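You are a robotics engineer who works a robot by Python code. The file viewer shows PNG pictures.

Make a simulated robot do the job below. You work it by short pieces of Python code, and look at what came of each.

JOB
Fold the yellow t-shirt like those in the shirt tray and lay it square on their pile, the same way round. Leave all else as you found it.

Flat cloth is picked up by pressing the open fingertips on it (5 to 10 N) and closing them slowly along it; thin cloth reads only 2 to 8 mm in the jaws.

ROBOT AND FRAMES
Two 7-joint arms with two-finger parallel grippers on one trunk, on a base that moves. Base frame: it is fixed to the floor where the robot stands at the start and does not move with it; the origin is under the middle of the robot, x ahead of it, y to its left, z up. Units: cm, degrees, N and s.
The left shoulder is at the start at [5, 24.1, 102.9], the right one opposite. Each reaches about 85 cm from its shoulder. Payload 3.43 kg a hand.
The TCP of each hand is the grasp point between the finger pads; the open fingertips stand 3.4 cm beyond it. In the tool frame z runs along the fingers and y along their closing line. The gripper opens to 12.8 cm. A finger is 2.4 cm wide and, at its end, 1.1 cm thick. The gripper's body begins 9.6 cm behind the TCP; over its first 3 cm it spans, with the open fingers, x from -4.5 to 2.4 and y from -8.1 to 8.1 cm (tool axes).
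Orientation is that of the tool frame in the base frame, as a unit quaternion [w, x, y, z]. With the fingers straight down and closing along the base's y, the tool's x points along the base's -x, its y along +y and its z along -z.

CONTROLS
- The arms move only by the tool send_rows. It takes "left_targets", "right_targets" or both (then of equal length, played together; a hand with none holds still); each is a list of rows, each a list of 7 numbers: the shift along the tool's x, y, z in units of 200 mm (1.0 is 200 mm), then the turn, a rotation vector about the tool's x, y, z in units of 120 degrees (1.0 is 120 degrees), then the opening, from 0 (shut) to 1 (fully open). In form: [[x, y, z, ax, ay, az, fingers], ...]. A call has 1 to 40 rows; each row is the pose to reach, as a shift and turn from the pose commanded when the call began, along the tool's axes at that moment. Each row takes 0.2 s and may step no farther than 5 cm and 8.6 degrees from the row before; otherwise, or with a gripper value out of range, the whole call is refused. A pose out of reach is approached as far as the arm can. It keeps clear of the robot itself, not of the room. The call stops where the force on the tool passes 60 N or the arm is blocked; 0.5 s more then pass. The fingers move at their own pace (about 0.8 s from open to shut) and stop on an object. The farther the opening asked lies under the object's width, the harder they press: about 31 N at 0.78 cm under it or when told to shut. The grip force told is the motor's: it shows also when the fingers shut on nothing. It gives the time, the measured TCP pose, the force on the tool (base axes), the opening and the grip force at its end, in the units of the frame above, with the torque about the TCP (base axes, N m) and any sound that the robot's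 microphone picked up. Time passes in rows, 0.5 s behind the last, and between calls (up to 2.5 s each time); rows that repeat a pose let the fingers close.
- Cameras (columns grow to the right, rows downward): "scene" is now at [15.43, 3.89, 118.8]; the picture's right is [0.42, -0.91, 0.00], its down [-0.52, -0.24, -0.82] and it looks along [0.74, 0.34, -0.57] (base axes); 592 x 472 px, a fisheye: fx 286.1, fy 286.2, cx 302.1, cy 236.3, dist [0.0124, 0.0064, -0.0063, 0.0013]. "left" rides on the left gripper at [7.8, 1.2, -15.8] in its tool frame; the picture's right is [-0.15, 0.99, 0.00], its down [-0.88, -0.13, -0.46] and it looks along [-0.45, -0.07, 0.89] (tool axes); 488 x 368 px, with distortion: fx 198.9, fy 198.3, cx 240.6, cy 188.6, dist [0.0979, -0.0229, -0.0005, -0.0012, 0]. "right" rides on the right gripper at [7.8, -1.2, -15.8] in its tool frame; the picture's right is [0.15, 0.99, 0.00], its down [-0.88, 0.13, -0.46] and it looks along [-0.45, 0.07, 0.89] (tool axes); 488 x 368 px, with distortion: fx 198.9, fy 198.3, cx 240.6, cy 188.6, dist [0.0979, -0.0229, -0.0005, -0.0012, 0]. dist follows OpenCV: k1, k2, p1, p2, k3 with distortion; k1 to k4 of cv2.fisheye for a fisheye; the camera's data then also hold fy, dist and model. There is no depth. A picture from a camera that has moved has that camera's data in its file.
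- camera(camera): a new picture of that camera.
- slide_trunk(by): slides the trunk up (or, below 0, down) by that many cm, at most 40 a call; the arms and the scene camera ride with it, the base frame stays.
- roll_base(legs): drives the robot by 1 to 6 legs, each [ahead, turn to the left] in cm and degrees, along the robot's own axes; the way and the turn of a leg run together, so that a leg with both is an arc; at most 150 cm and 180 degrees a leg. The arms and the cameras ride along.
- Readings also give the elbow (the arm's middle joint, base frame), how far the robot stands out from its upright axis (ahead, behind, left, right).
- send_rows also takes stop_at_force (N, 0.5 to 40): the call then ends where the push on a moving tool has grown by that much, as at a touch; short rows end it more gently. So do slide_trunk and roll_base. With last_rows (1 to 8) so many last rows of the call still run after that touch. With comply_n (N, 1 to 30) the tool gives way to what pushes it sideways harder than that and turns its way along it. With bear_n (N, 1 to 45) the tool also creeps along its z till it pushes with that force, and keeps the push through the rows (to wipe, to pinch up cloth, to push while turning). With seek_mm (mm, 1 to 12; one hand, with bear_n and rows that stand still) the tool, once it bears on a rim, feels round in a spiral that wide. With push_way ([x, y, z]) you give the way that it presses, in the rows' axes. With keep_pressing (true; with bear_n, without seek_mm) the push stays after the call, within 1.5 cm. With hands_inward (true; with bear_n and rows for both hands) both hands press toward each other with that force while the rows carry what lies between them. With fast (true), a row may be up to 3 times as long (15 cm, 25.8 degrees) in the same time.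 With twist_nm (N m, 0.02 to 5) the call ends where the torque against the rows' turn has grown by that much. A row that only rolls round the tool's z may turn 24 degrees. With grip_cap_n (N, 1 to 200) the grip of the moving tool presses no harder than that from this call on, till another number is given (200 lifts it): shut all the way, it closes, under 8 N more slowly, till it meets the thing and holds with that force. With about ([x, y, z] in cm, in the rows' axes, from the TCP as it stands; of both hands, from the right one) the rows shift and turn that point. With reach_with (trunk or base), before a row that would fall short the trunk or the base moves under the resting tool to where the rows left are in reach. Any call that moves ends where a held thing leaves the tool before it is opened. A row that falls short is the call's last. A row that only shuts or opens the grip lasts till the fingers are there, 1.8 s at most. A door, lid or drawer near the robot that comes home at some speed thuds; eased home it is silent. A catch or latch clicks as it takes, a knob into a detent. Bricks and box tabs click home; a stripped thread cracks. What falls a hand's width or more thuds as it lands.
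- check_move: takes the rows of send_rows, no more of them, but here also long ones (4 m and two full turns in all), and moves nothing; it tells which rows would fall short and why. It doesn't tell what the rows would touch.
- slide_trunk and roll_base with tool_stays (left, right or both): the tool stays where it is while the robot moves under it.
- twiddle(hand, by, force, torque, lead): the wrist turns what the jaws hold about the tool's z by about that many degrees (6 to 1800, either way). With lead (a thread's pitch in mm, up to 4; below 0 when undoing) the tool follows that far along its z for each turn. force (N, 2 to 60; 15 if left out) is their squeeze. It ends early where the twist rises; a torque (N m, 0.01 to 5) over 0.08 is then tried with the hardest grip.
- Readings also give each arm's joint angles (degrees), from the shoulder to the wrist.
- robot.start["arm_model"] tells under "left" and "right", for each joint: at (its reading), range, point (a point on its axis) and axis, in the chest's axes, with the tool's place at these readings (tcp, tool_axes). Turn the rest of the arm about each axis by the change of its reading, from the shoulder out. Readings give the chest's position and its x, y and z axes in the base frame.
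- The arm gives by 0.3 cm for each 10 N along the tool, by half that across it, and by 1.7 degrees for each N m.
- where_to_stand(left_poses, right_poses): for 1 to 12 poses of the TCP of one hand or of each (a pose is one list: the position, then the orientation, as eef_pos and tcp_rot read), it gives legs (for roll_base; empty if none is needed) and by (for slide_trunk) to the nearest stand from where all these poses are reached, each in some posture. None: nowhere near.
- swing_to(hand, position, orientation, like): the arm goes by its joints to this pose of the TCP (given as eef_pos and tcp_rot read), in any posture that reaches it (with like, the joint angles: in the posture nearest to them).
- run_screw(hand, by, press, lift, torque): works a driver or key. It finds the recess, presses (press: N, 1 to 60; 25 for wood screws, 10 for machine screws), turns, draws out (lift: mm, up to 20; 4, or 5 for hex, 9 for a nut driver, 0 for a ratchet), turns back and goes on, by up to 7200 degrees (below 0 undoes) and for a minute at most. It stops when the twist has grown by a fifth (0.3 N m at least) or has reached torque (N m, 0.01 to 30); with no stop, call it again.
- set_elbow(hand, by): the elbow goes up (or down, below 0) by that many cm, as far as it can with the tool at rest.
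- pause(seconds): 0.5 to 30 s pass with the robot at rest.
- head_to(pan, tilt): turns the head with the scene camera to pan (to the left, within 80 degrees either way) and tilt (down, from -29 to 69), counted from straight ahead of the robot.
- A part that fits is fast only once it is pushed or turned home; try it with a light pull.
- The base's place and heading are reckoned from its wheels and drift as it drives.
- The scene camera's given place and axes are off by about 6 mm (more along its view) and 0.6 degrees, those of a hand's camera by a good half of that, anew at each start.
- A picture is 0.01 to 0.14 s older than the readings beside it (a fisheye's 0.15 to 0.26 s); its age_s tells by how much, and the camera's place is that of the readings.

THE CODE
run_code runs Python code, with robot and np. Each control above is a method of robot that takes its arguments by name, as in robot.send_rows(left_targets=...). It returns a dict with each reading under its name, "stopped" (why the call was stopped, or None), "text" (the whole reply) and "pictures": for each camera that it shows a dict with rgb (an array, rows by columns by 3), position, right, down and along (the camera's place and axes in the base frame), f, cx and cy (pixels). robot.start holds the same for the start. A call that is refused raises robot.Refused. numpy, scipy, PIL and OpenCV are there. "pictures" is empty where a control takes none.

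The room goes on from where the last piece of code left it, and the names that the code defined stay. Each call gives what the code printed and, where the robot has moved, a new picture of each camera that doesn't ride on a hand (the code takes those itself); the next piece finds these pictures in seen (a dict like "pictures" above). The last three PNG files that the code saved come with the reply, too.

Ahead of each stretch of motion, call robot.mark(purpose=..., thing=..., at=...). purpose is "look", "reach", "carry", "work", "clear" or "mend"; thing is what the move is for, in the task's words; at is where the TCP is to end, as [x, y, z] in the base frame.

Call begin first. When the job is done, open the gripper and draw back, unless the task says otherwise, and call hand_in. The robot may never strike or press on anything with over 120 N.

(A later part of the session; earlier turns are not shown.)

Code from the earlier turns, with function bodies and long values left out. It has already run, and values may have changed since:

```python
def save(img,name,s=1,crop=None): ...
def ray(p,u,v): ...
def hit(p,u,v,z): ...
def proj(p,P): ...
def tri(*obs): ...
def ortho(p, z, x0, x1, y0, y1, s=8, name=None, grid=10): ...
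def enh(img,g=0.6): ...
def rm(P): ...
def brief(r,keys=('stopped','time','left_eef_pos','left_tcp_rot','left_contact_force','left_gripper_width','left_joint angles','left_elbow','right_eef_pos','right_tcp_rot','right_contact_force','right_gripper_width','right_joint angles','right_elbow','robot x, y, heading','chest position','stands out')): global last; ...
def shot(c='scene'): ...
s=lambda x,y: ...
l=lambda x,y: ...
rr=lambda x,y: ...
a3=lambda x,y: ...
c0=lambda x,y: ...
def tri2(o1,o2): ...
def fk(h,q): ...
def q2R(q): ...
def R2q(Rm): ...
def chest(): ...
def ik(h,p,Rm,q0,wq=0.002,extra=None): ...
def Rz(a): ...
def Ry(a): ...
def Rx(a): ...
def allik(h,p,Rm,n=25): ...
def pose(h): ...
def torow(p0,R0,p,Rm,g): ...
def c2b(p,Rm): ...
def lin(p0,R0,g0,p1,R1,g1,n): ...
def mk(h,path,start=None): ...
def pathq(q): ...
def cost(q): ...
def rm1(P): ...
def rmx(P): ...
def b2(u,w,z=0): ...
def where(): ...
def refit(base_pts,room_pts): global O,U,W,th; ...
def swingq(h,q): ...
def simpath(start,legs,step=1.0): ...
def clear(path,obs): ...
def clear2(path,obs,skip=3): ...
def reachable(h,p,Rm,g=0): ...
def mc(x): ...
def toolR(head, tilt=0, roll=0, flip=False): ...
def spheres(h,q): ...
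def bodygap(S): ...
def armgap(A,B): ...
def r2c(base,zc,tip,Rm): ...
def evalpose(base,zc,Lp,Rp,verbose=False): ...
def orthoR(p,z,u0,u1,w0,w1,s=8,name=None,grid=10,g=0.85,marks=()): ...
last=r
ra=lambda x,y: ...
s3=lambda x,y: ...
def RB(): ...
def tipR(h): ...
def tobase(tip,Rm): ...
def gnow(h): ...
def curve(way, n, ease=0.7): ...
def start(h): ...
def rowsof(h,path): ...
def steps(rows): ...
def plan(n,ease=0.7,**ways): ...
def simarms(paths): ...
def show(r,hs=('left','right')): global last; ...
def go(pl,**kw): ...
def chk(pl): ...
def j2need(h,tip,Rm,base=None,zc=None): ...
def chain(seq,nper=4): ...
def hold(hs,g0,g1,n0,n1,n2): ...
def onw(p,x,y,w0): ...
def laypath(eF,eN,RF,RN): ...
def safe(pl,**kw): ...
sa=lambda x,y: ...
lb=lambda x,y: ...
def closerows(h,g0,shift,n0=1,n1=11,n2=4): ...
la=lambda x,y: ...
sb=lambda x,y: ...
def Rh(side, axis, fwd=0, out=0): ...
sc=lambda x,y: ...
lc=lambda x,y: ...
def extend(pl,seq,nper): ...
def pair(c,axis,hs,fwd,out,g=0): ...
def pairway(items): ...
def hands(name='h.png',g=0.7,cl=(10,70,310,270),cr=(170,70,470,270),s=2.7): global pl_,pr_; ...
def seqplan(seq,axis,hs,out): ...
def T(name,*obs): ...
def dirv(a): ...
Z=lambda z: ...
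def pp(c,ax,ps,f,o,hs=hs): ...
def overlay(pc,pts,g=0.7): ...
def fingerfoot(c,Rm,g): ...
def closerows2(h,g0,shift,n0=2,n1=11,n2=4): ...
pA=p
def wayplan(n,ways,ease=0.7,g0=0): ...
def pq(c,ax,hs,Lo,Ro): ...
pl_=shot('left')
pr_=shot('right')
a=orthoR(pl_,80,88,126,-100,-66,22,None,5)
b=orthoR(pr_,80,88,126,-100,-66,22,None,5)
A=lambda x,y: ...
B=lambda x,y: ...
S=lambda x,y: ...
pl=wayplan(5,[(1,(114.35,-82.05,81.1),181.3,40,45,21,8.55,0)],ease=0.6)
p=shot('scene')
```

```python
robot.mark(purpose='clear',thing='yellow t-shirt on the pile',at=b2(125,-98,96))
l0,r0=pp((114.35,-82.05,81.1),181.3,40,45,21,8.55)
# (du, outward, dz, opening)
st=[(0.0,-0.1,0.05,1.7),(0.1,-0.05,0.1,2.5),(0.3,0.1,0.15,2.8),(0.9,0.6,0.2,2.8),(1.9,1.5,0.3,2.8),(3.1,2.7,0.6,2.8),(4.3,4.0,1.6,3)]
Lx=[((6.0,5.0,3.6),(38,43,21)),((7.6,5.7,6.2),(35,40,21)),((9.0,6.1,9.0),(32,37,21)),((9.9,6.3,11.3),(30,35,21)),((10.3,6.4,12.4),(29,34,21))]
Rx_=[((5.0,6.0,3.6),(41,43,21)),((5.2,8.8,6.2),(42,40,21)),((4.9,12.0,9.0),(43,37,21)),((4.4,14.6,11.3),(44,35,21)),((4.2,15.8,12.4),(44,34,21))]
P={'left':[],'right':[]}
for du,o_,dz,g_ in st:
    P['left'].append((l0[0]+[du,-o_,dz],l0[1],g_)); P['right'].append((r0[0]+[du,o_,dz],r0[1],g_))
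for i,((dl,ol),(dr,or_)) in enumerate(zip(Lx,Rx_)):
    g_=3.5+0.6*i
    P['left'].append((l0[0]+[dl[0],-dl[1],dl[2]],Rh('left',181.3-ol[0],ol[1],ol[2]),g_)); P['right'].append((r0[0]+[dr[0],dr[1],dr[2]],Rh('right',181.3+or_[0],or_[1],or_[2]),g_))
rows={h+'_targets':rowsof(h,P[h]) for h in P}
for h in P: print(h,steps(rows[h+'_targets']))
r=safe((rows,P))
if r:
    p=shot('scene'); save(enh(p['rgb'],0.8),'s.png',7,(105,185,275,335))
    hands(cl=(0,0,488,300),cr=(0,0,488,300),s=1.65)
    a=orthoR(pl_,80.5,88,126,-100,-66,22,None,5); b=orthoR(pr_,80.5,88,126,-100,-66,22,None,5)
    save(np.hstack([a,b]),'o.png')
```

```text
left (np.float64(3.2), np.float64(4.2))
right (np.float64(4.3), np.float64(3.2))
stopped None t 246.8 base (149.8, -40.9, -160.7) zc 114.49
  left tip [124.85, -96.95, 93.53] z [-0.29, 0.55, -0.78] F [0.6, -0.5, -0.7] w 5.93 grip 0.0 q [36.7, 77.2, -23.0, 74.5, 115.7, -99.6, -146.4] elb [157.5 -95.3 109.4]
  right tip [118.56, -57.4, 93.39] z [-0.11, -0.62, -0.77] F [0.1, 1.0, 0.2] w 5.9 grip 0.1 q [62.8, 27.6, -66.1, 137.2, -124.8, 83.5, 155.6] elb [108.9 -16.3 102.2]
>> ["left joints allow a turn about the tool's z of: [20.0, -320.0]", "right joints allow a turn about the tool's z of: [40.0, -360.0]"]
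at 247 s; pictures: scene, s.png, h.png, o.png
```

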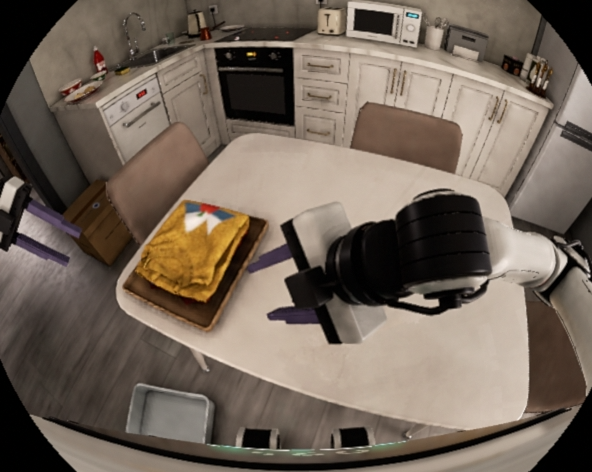

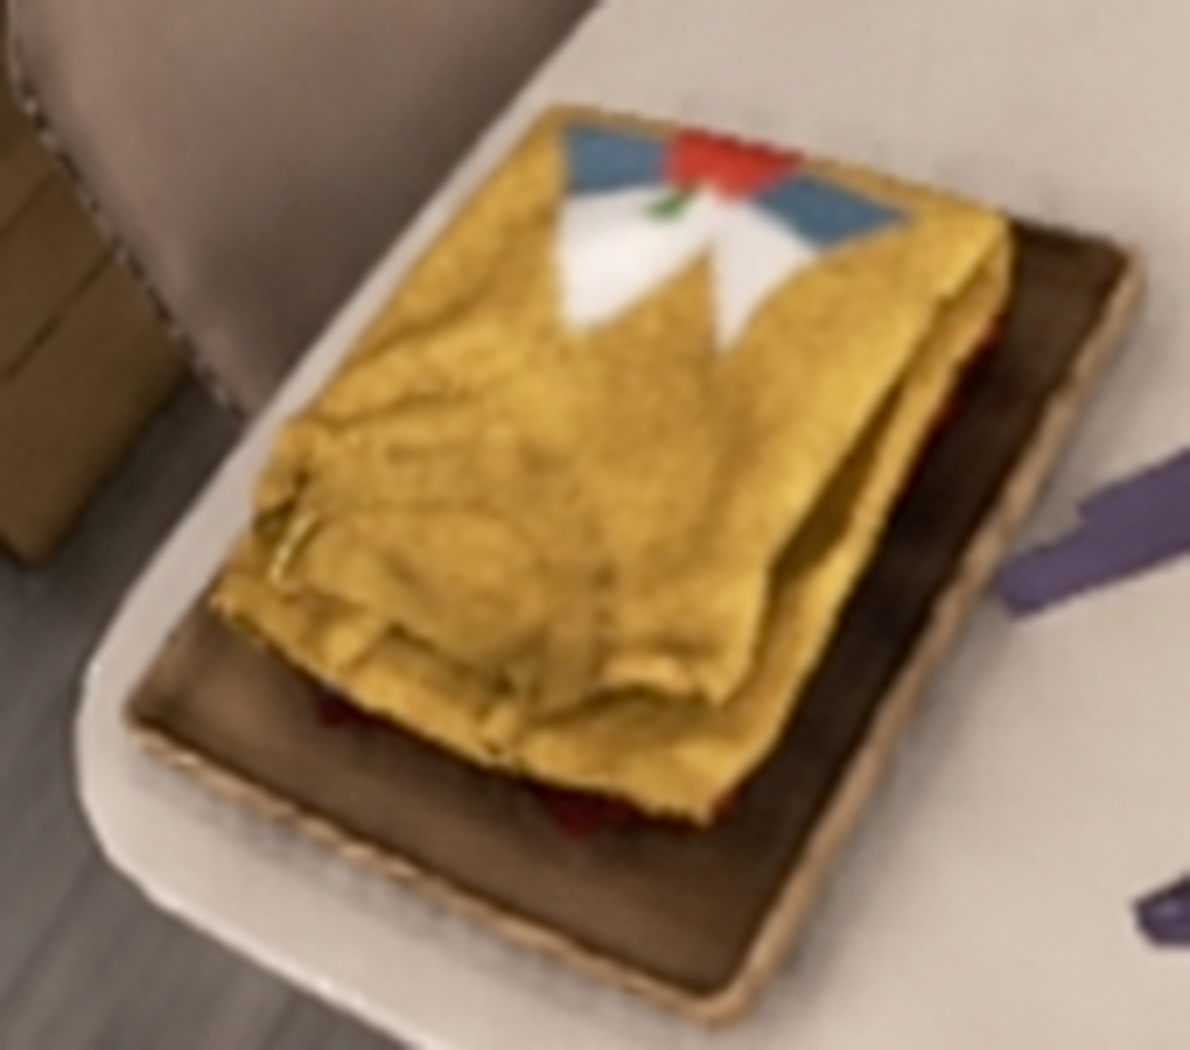

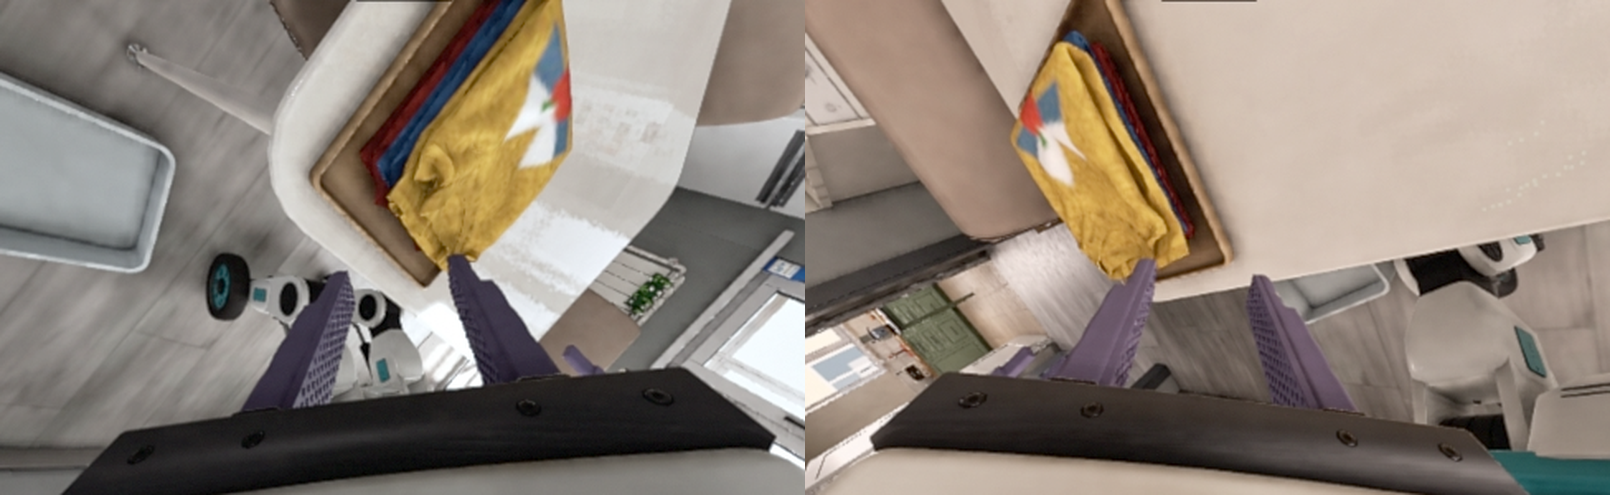

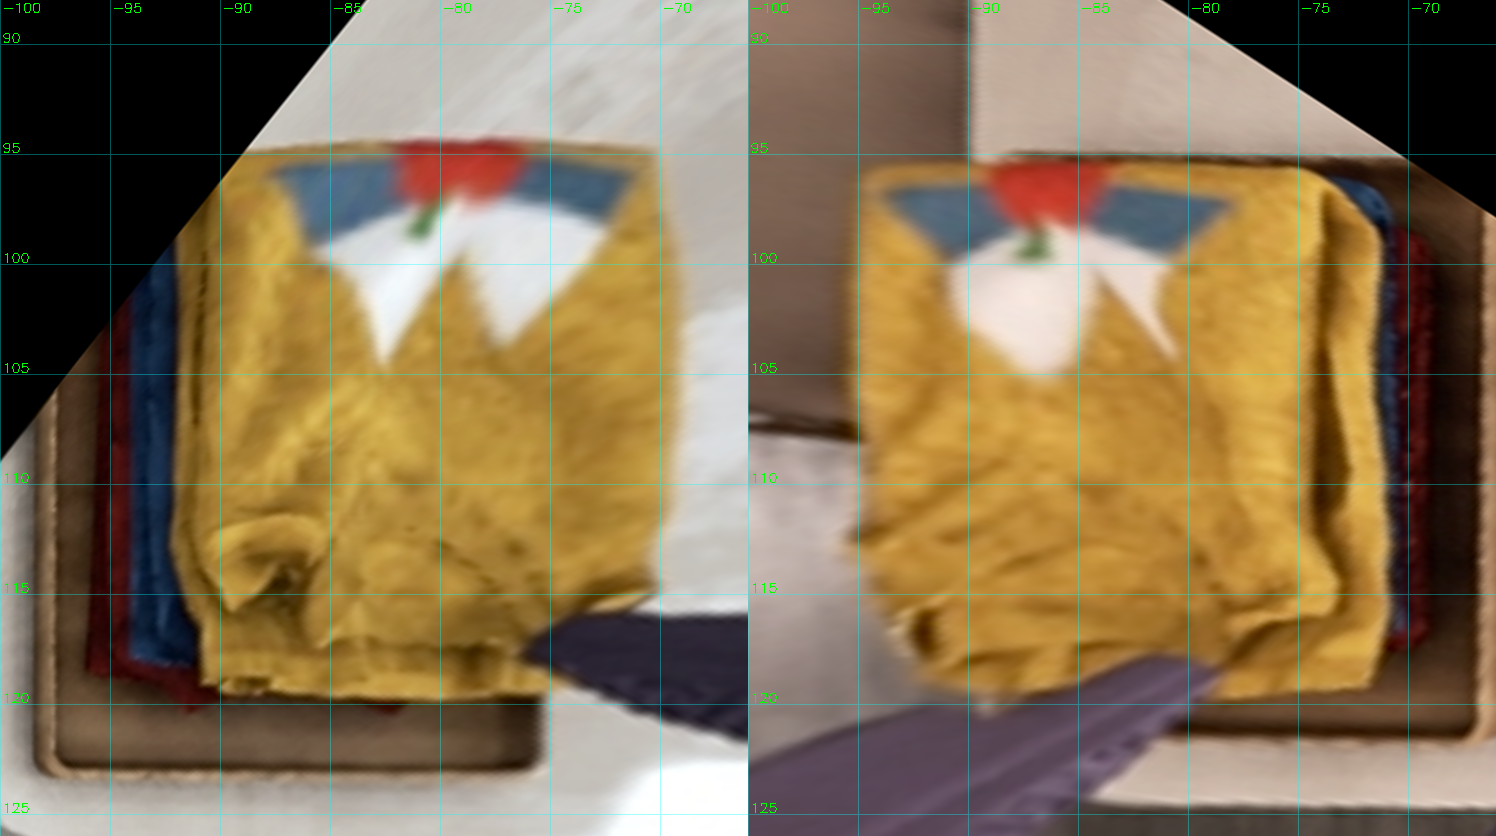

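```python
def avgshot(c,n=4):
    ps=[shot(c) for _ in range(n)]; q=dict(ps[0]); q['rgb']=np.mean([x['rgb'] for x in ps],0).astype(np.uint8); return q
pl_=avgshot('left'); pr_=avgshot('right'); p=avgshot('scene')
save(enh(pl_['rgb'],0.8),'a.png',7,(185,0,365,180))
save(enh(pr_['rgb'],0.8),'b.png',7,(110,10,280,190))
save(enh(p['rgb'],0.8),'s.png',9,(120,192,260,320))
```

```text
at 247 s; pictures: a.png, b.png, s.png
```

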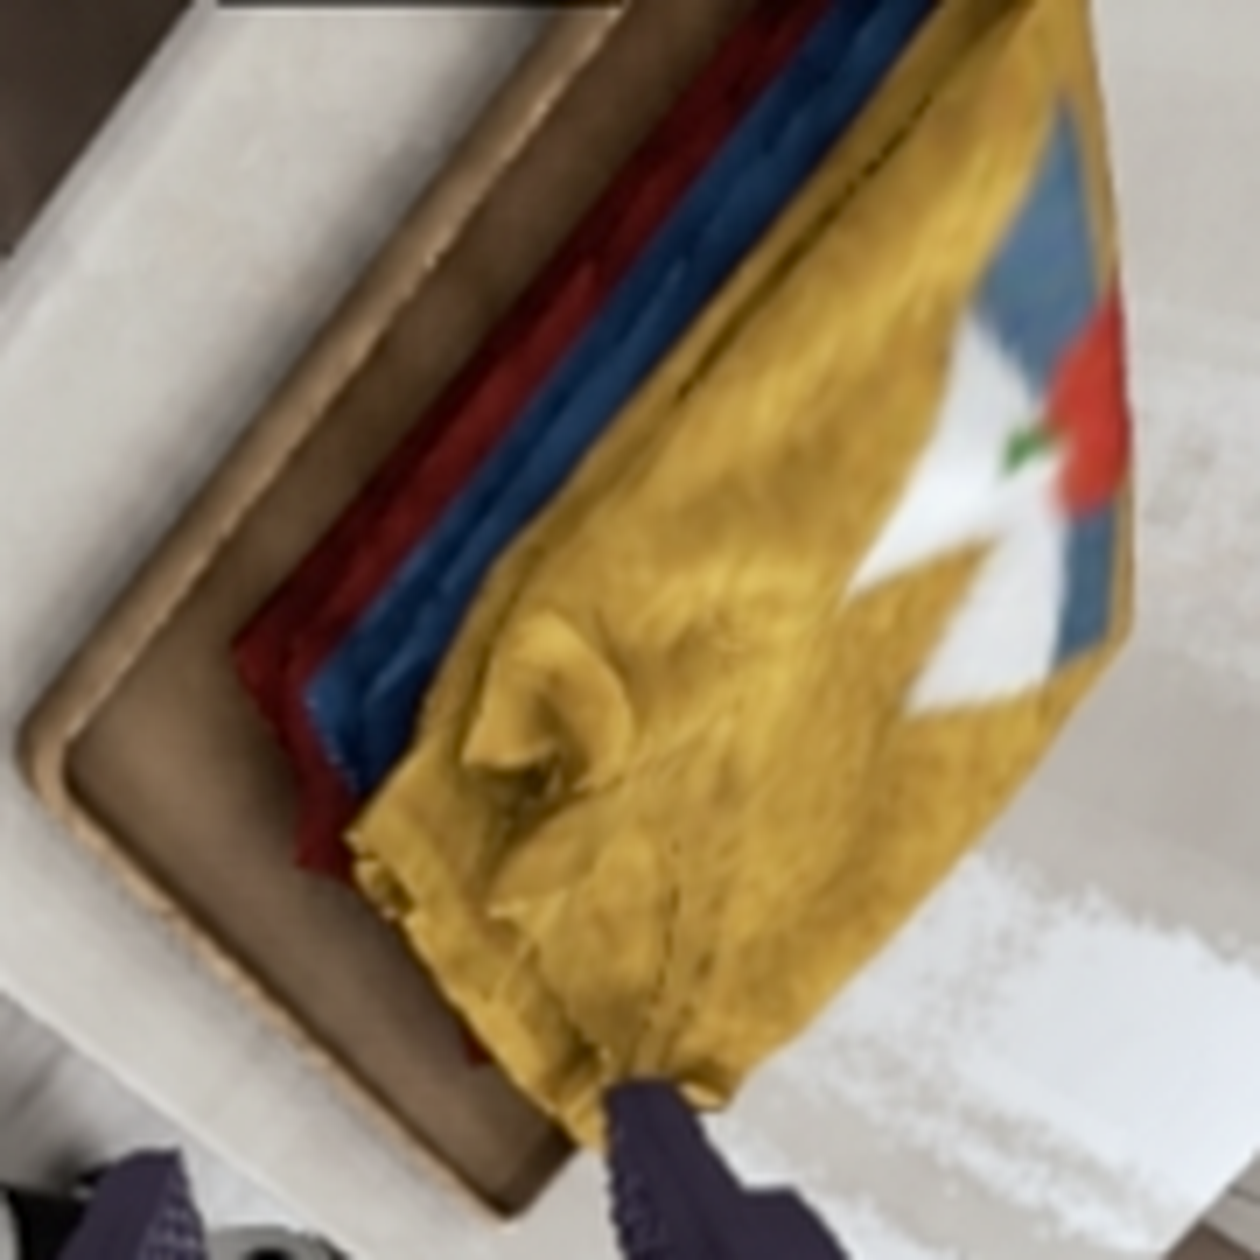

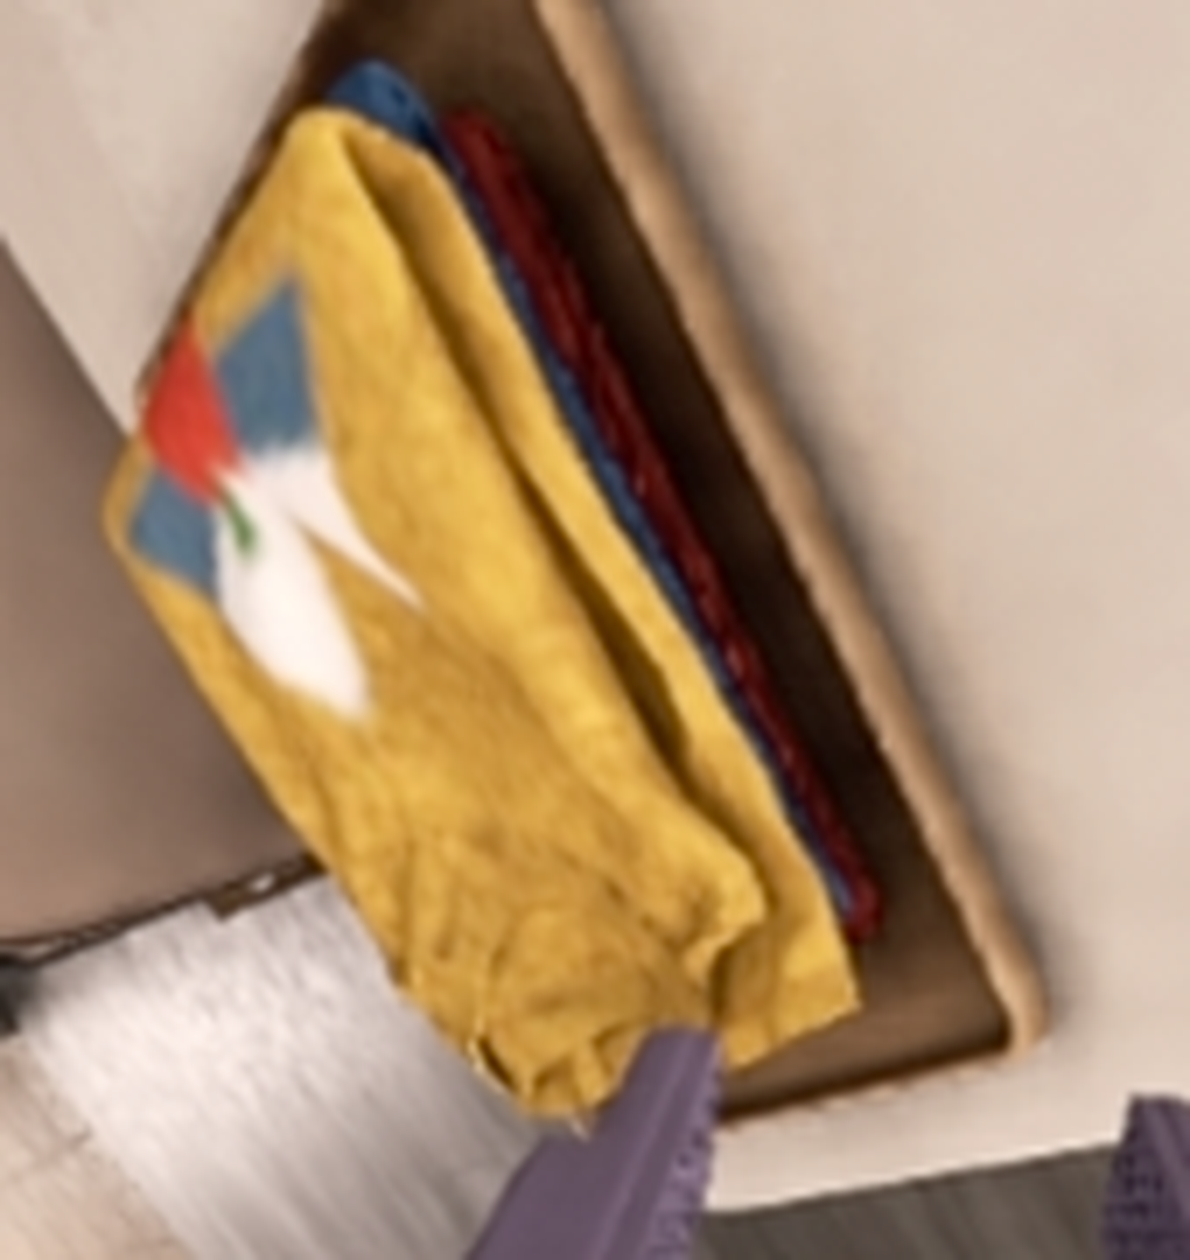

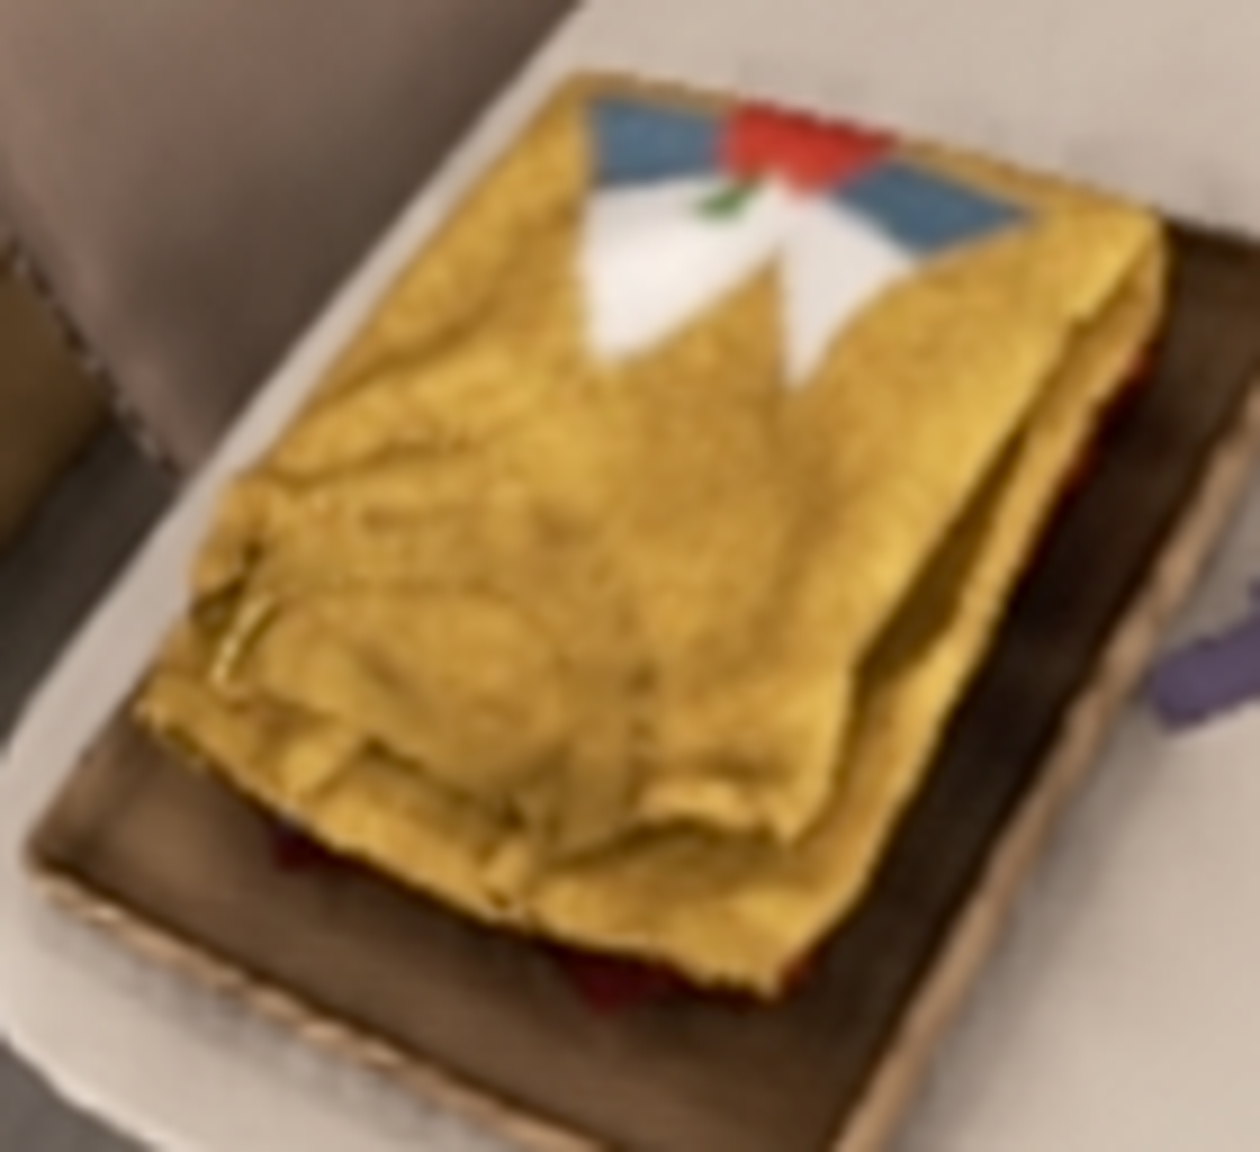

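```python
A=lambda x,y:(pl_,185+x/7-0.43,y/7-0.43)
B=lambda x,y:(pr_,110+x/7-0.43,10+y/7-0.43)
S=lambda x,y:(p,120+x/9-0.44,192+y/9-0.44)
T('leaf',A(1020,452),B(245,540),S(718,205))
T('big peak',A(848,598),B(368,718),S(602,362))
T('small peak',A(908,713),B(426,610),S(797,388))
T('band R',A(1110,640),B(298,268),S(1030,215))
T('band L',A(1062,95),B(128,548),S(590,100))
T('L shoulder tip',A(466,760),S(195,580))
T('L curl top',A(550,618),B(398,985),S(240,485))
T('L collar tip',A(490,910),S(222,682))
T('hem L',A(348,835),S(138,712))
T('hem R',B(858,1005),S(775,992))
T('R shoulder tip',A(722,1108),B(760,915),S(790,838))
T('R collar tip?',A(607,1055),S(520,810))
T('fold R',A(1133,630),B(315,112),S(1150,205))
T('fold L',B(103,515),S(572,75))
T('blue L shoulder/red',A(305,700),A(305,701))
for z in (77,78): print('blueL',rm1(hit(*A(305,700),z)),'redL',rm1(hit(*A(233,650),z-1.5)),'red collar',rm1(hit(*A(298,866),z-1.5)),rm1(hit(*A(478,1066),z-1.5)))
```

```text
leaf [100.8 -83.5  82.6] [0.26, 0.07, 0.3]
big peak [105.9 -84.2  81.8] [0.26, 0.11, 0.36]
small peak [104.9 -78.7  81.7] [0.23, 0.05, 0.27]
band R [ 98.6 -75.   82.8] [0.25, 0.22, 0.31]
band L [ 98.3 -89.8  82.5] [0.2, 0.16, 0.36]
L shoulder tip [116.1 -90.6  81.8] [0.01, 0.01]
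L curl top [113.  -91.5  82.1] [0.02, 0.34, 0.36]
L collar tip [118.2 -87.5  82.3] [0.28, 0.28]
hem L [119.2 -90.8  80.5] [0.21, 0.21]
hem R [119.2 -71.2  80.8] [0.28, 0.28]
R shoulder tip [115.8 -72.3  81.6] [0.43, 0.11, 0.51]
R collar tip? [117.7 -78.7  81.3] [0.33, 0.33]
fold R [ 96.7 -72.8  81.8] [0.26, 0.18, 0.15]
fold L [ 96.6 -92.3  81.2] [0.34, 0.34]
blue L shoulder/red [ 125.1 -112.9  107. ] [0.0, 0.0]
blueL [117.  -91.5  77. ] redL [117.2 -92.8  75.5] red collar [119.5 -87.3  75.5] [119.4 -76.   75.5]
blueL [117.2 -92.2  78. ] redL [117.5 -93.4  76.5] red collar [119.7 -88.1  76.5] [119.6 -77.2  76.5]
at 247 s; pictures: none, as the robot has not moved
```

```python
Rs=Rh('left',156,33,10)
robot.mark(purpose='mend',thing='yellow t-shirt (smooth the curled shoulder)',at=b2(118.5,-92.8,84))
pl=plan(17,0.35,left=[5.9,(0.25,(115.5,-91.0,87.5),Rh('left',155,33,13),0),(0.42,(112.9,-89.2,83.4),Rs,0),(0.54,(113.2,-89.35,81.3),Rs,0),(0.7,(115.0,-90.55,80.95),Rs,0),(0.86,(116.9,-91.8,80.95),Rs,0),(1,(118.6,-93.0,82.6),Rs,0)])
rows,paths=pl
ext=curve([(0,paths['left'][-1][0],Rs,0),(0.5,np.array([121.5,-95.0,87.8]),Rh('left',154,33,15),3),(1,np.array([124.5,-96.8,93.5]),Rh('left',152,34,21),6)],6,0.3)
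Pl=paths['left']+ext; rws=rowsof('left',Pl); print(steps(rws))
print(robot.check_move(left_targets=rws)['text'])
for x in Pl: print(x[0].round(1),round(x[2],1))
```

```text
left max step (np.float64(2.8), np.float64(2.2))
(np.float64(2.8), np.float64(2.6))
every row is in reach
[122.8 -95.7  92.5] 4.9
[120.7 -94.3  91.3] 3.8
[118.6 -93.   90.1] 2.5
[116.7 -91.8  88.7] 1.1
[115.2 -90.8  87.2] 0.0
[113.9 -89.9  85.5] 0.0
[113.  -89.3  83.9] 0.0
[113.  -89.2  82.4] 0.0
[113.2 -89.3  81.3] 0.0
[113.7 -89.7  81.1] 0.0
[114.6 -90.3  81. ] 0.0
[115.4 -90.8  81. ] 0.0
[116.2 -91.3  81. ] 0.0
[116.9 -91.8  81. ] 0.0
[117.5 -92.2  81.2] 0.0
[118.1 -92.6  81.9] 0.0
[118.6 -93.   82.6] 0.0
[119.4 -93.6  84. ] 0.8
[120.4 -94.3  85.8] 1.9
[121.5 -95.   87.8] 3.0
[122.6 -95.7  89.9] 4.1
[123.7 -96.3  91.9] 5.2
[124.5 -96.8  93.5] 6.0
at 247 s; pictures: scene
```

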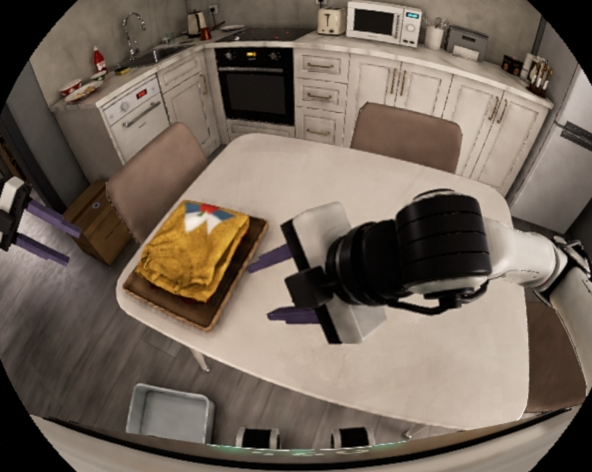

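```python
r=go(({'left_targets':rws},{'left':Pl}))
pl_=avgshot('left',2); pr_=avgshot('right',2); p=avgshot('scene',2)
save(enh(pl_['rgb'],0.8),'a.png',6,(185,0,365,180))
save(enh(p['rgb'],0.8),'s.png',8,(120,192,260,320))
a=orthoR(pl_,81,88,126,-100,-66,22,None,5); b=orthoR(p,81,88,126,-100,-66,22,None,5)
save(np.hstack([a,b]),'o.png')
```

```text
stopped None t 252.0 base (149.8, -40.9, -160.7) zc 114.61
  left tip [124.52, -96.64, 93.59] z [-0.3, 0.56, -0.78] F [0.1, 1.2, -0.4] w 6.03 grip 0.1 q [35.3, 76.2, -20.8, 75.1, 114.7, -99.8, -146.1] elb [157.1 -95.7 109.1]
  right tip [118.68, -57.63, 93.44] z [-0.11, -0.62, -0.77] F [-0.5, 1.1, -0.2] w 5.9 grip 0.0 q [62.6, 27.7, -66.1, 137.1, -124.9, 83.4, 155.5] elb [108.9 -16.3 102.2]
>> ["left joints allow a turn about the tool's z of: [30.0, -320.0]"]
at 252 s; pictures: scene, a.png, s.png, o.png
```

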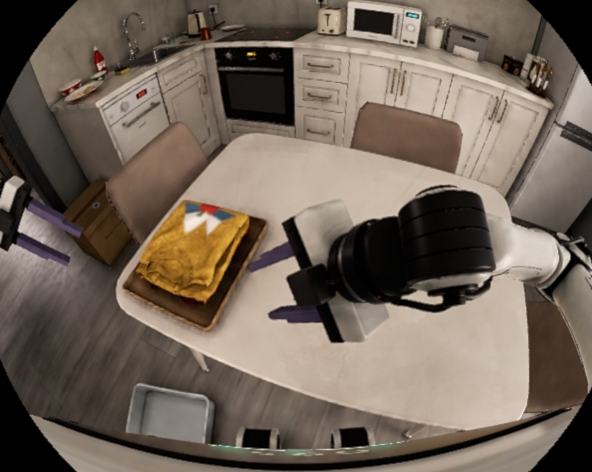

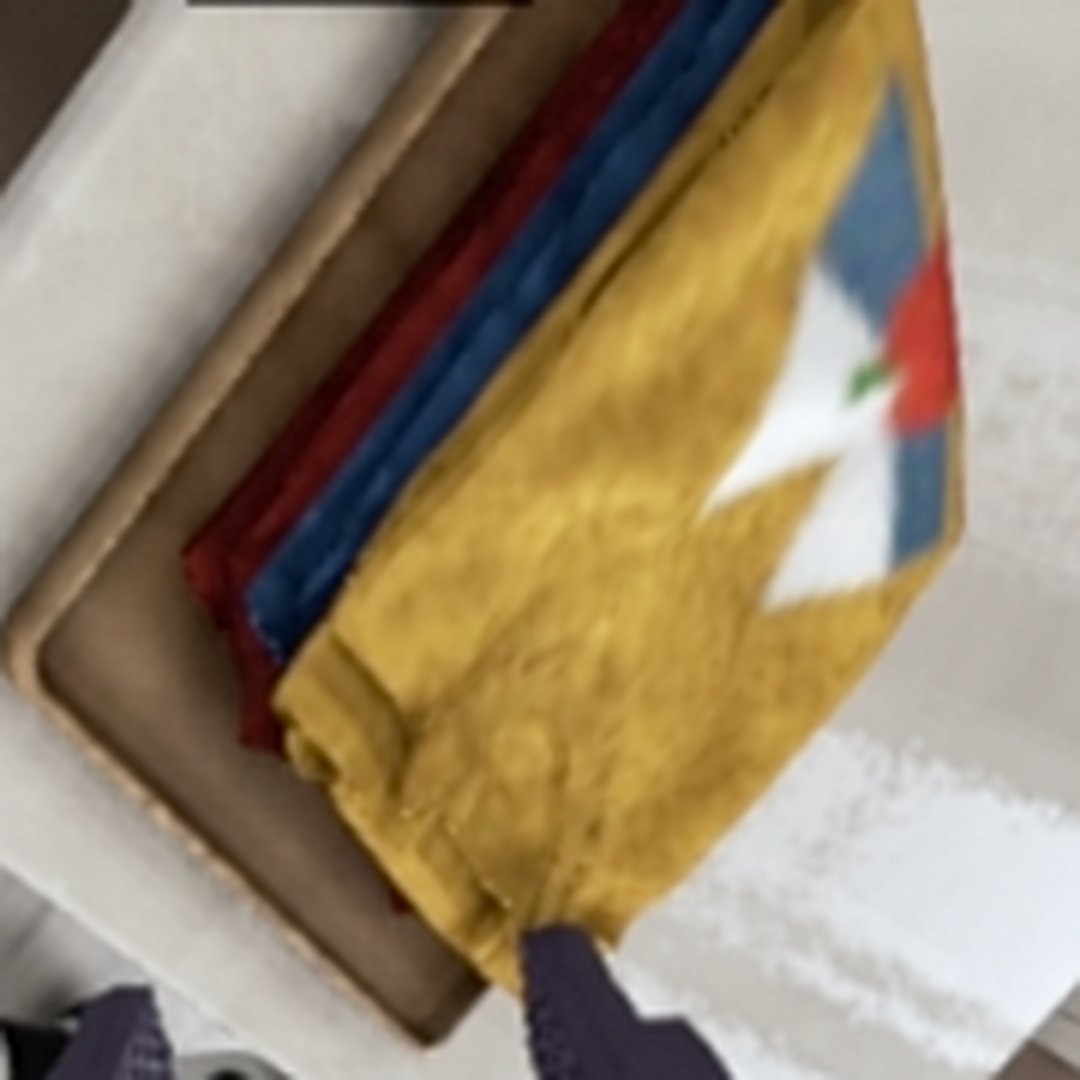

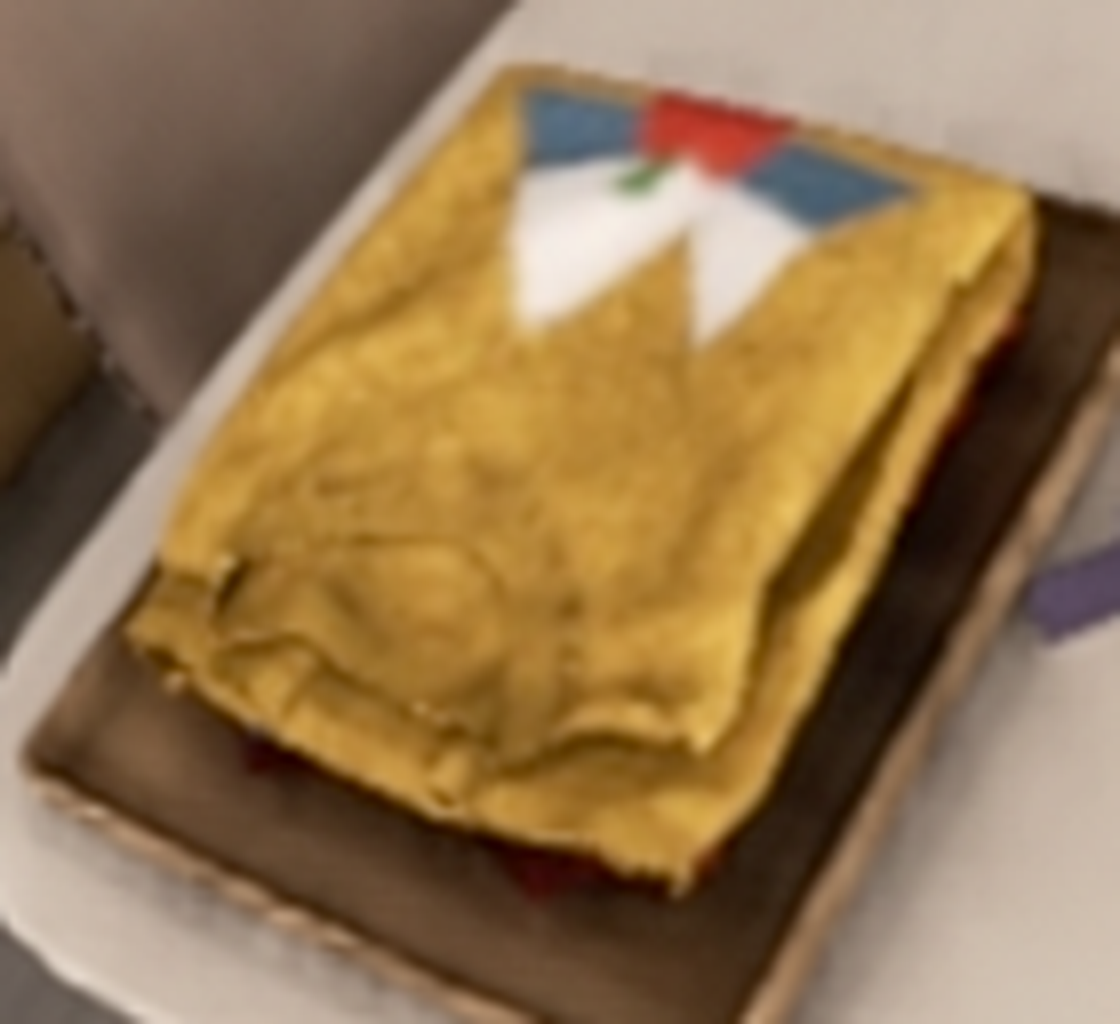

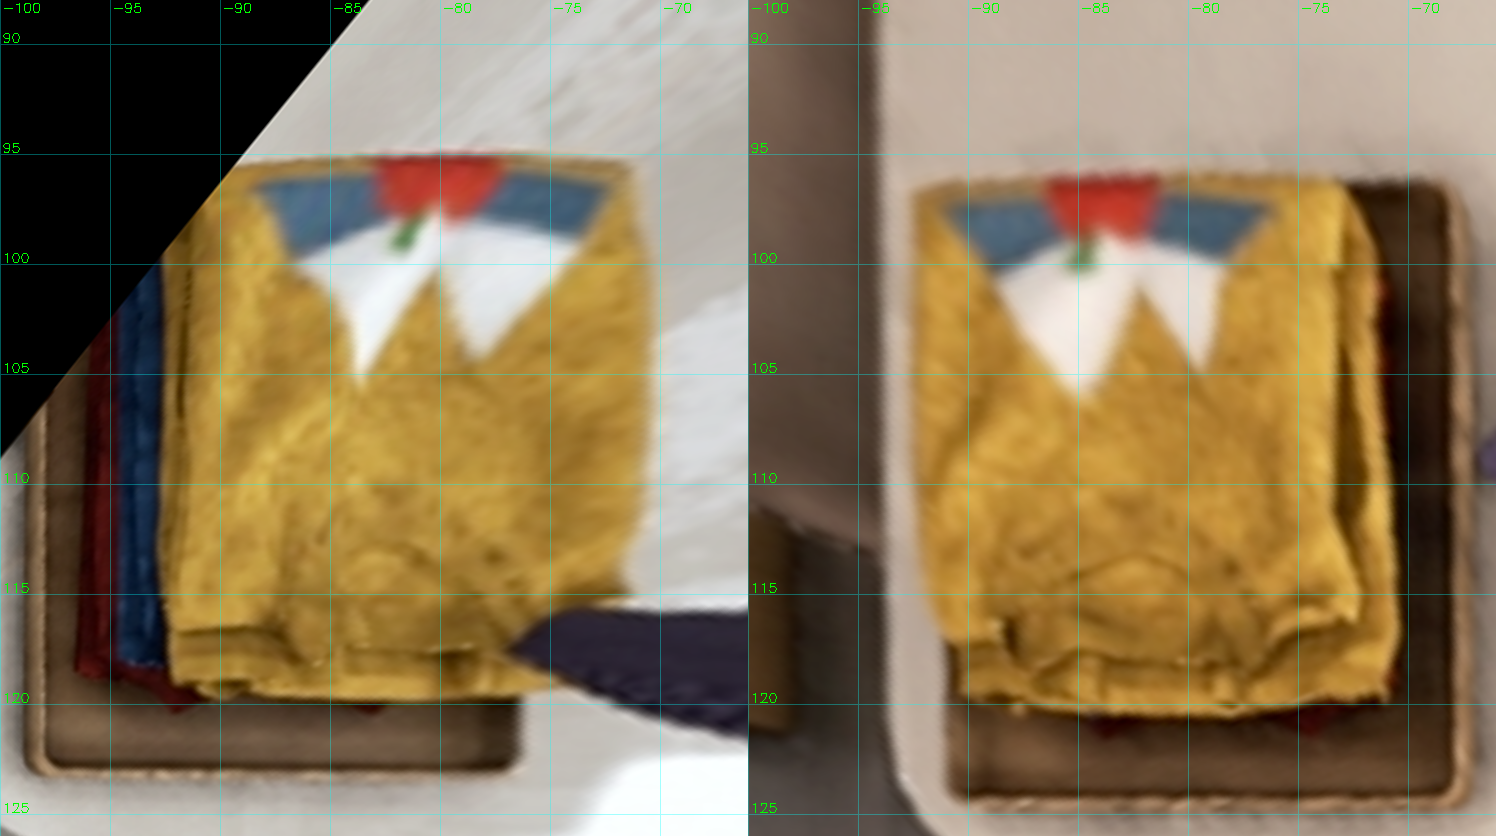

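```python
p=shot('scene'); save(p['rgb'],'s.png',2)
a=orthoR(pA,76.5,85,132,-105,-62,16,None,5); b=orthoR(p,76.5,85,132,-105,-62,16,None,5)
save(np.hstack([a,b]),'o.png')
A=lambda x,y:(pl_,185+x/6-0.42,y/6-0.42)
S=lambda x,y:(p,120+x/8-0.44,192+y/8-0.44)
T('fold R',A(962,535),S(1022,188)); T('L shoulder',A(332,628),S(163,565)); T('R shoulder',A(618,945),S(703,748)); T('hem L',A(275,705),S(127,632))
print([l for l in last['text'].split('\n') if 'stops' in l])
```

```text
fold R [ 96.7 -72.9  81.8] [0.2, 0.2]
L shoulder [116.7 -91.4  80.2] [0.25, 0.25]
R shoulder [115.6 -72.4  81.4] [0.59, 0.59]
hem L [119.  -91.2  80. ] [0.15, 0.15]
['stops so far: 1']
at 252 s; pictures: s.png, o.png
```

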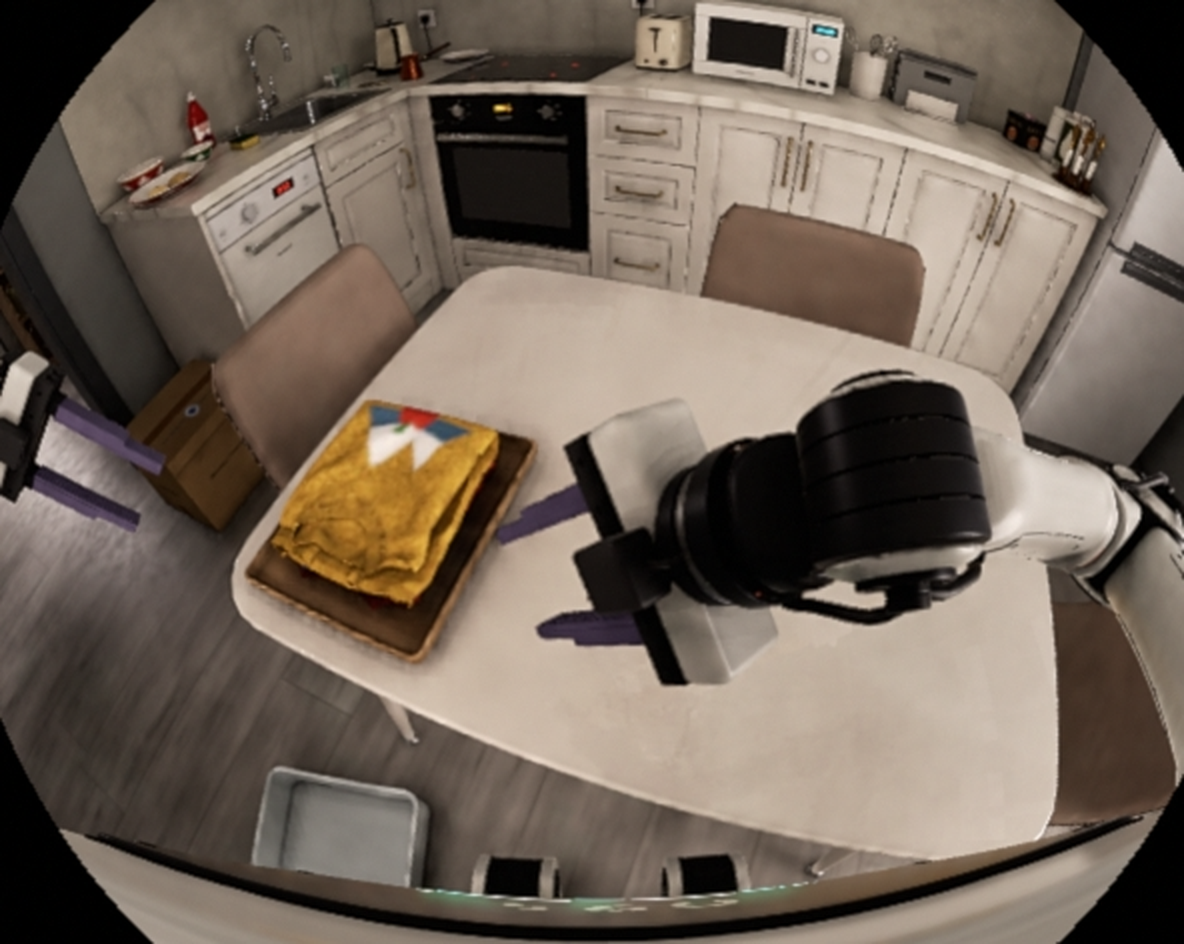

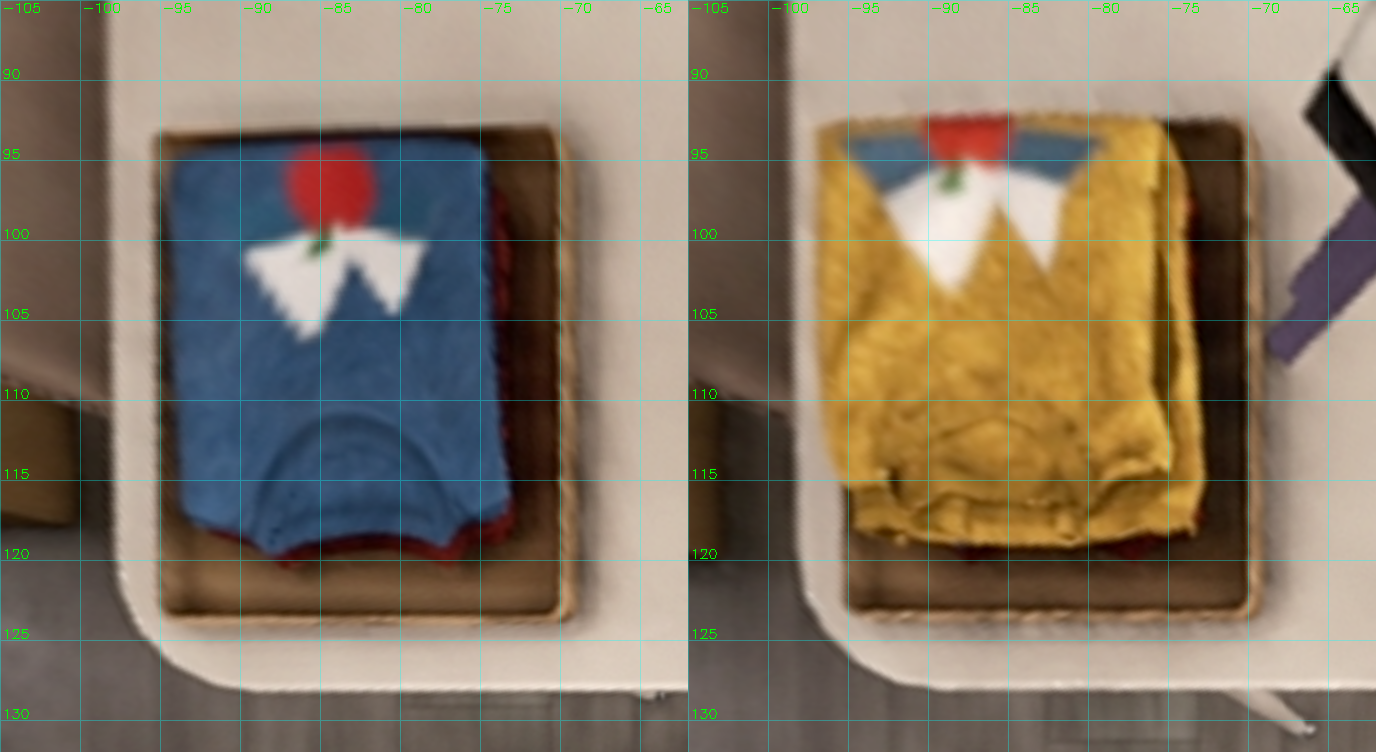

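Request:
hand_in()

```text
Handed in.
```

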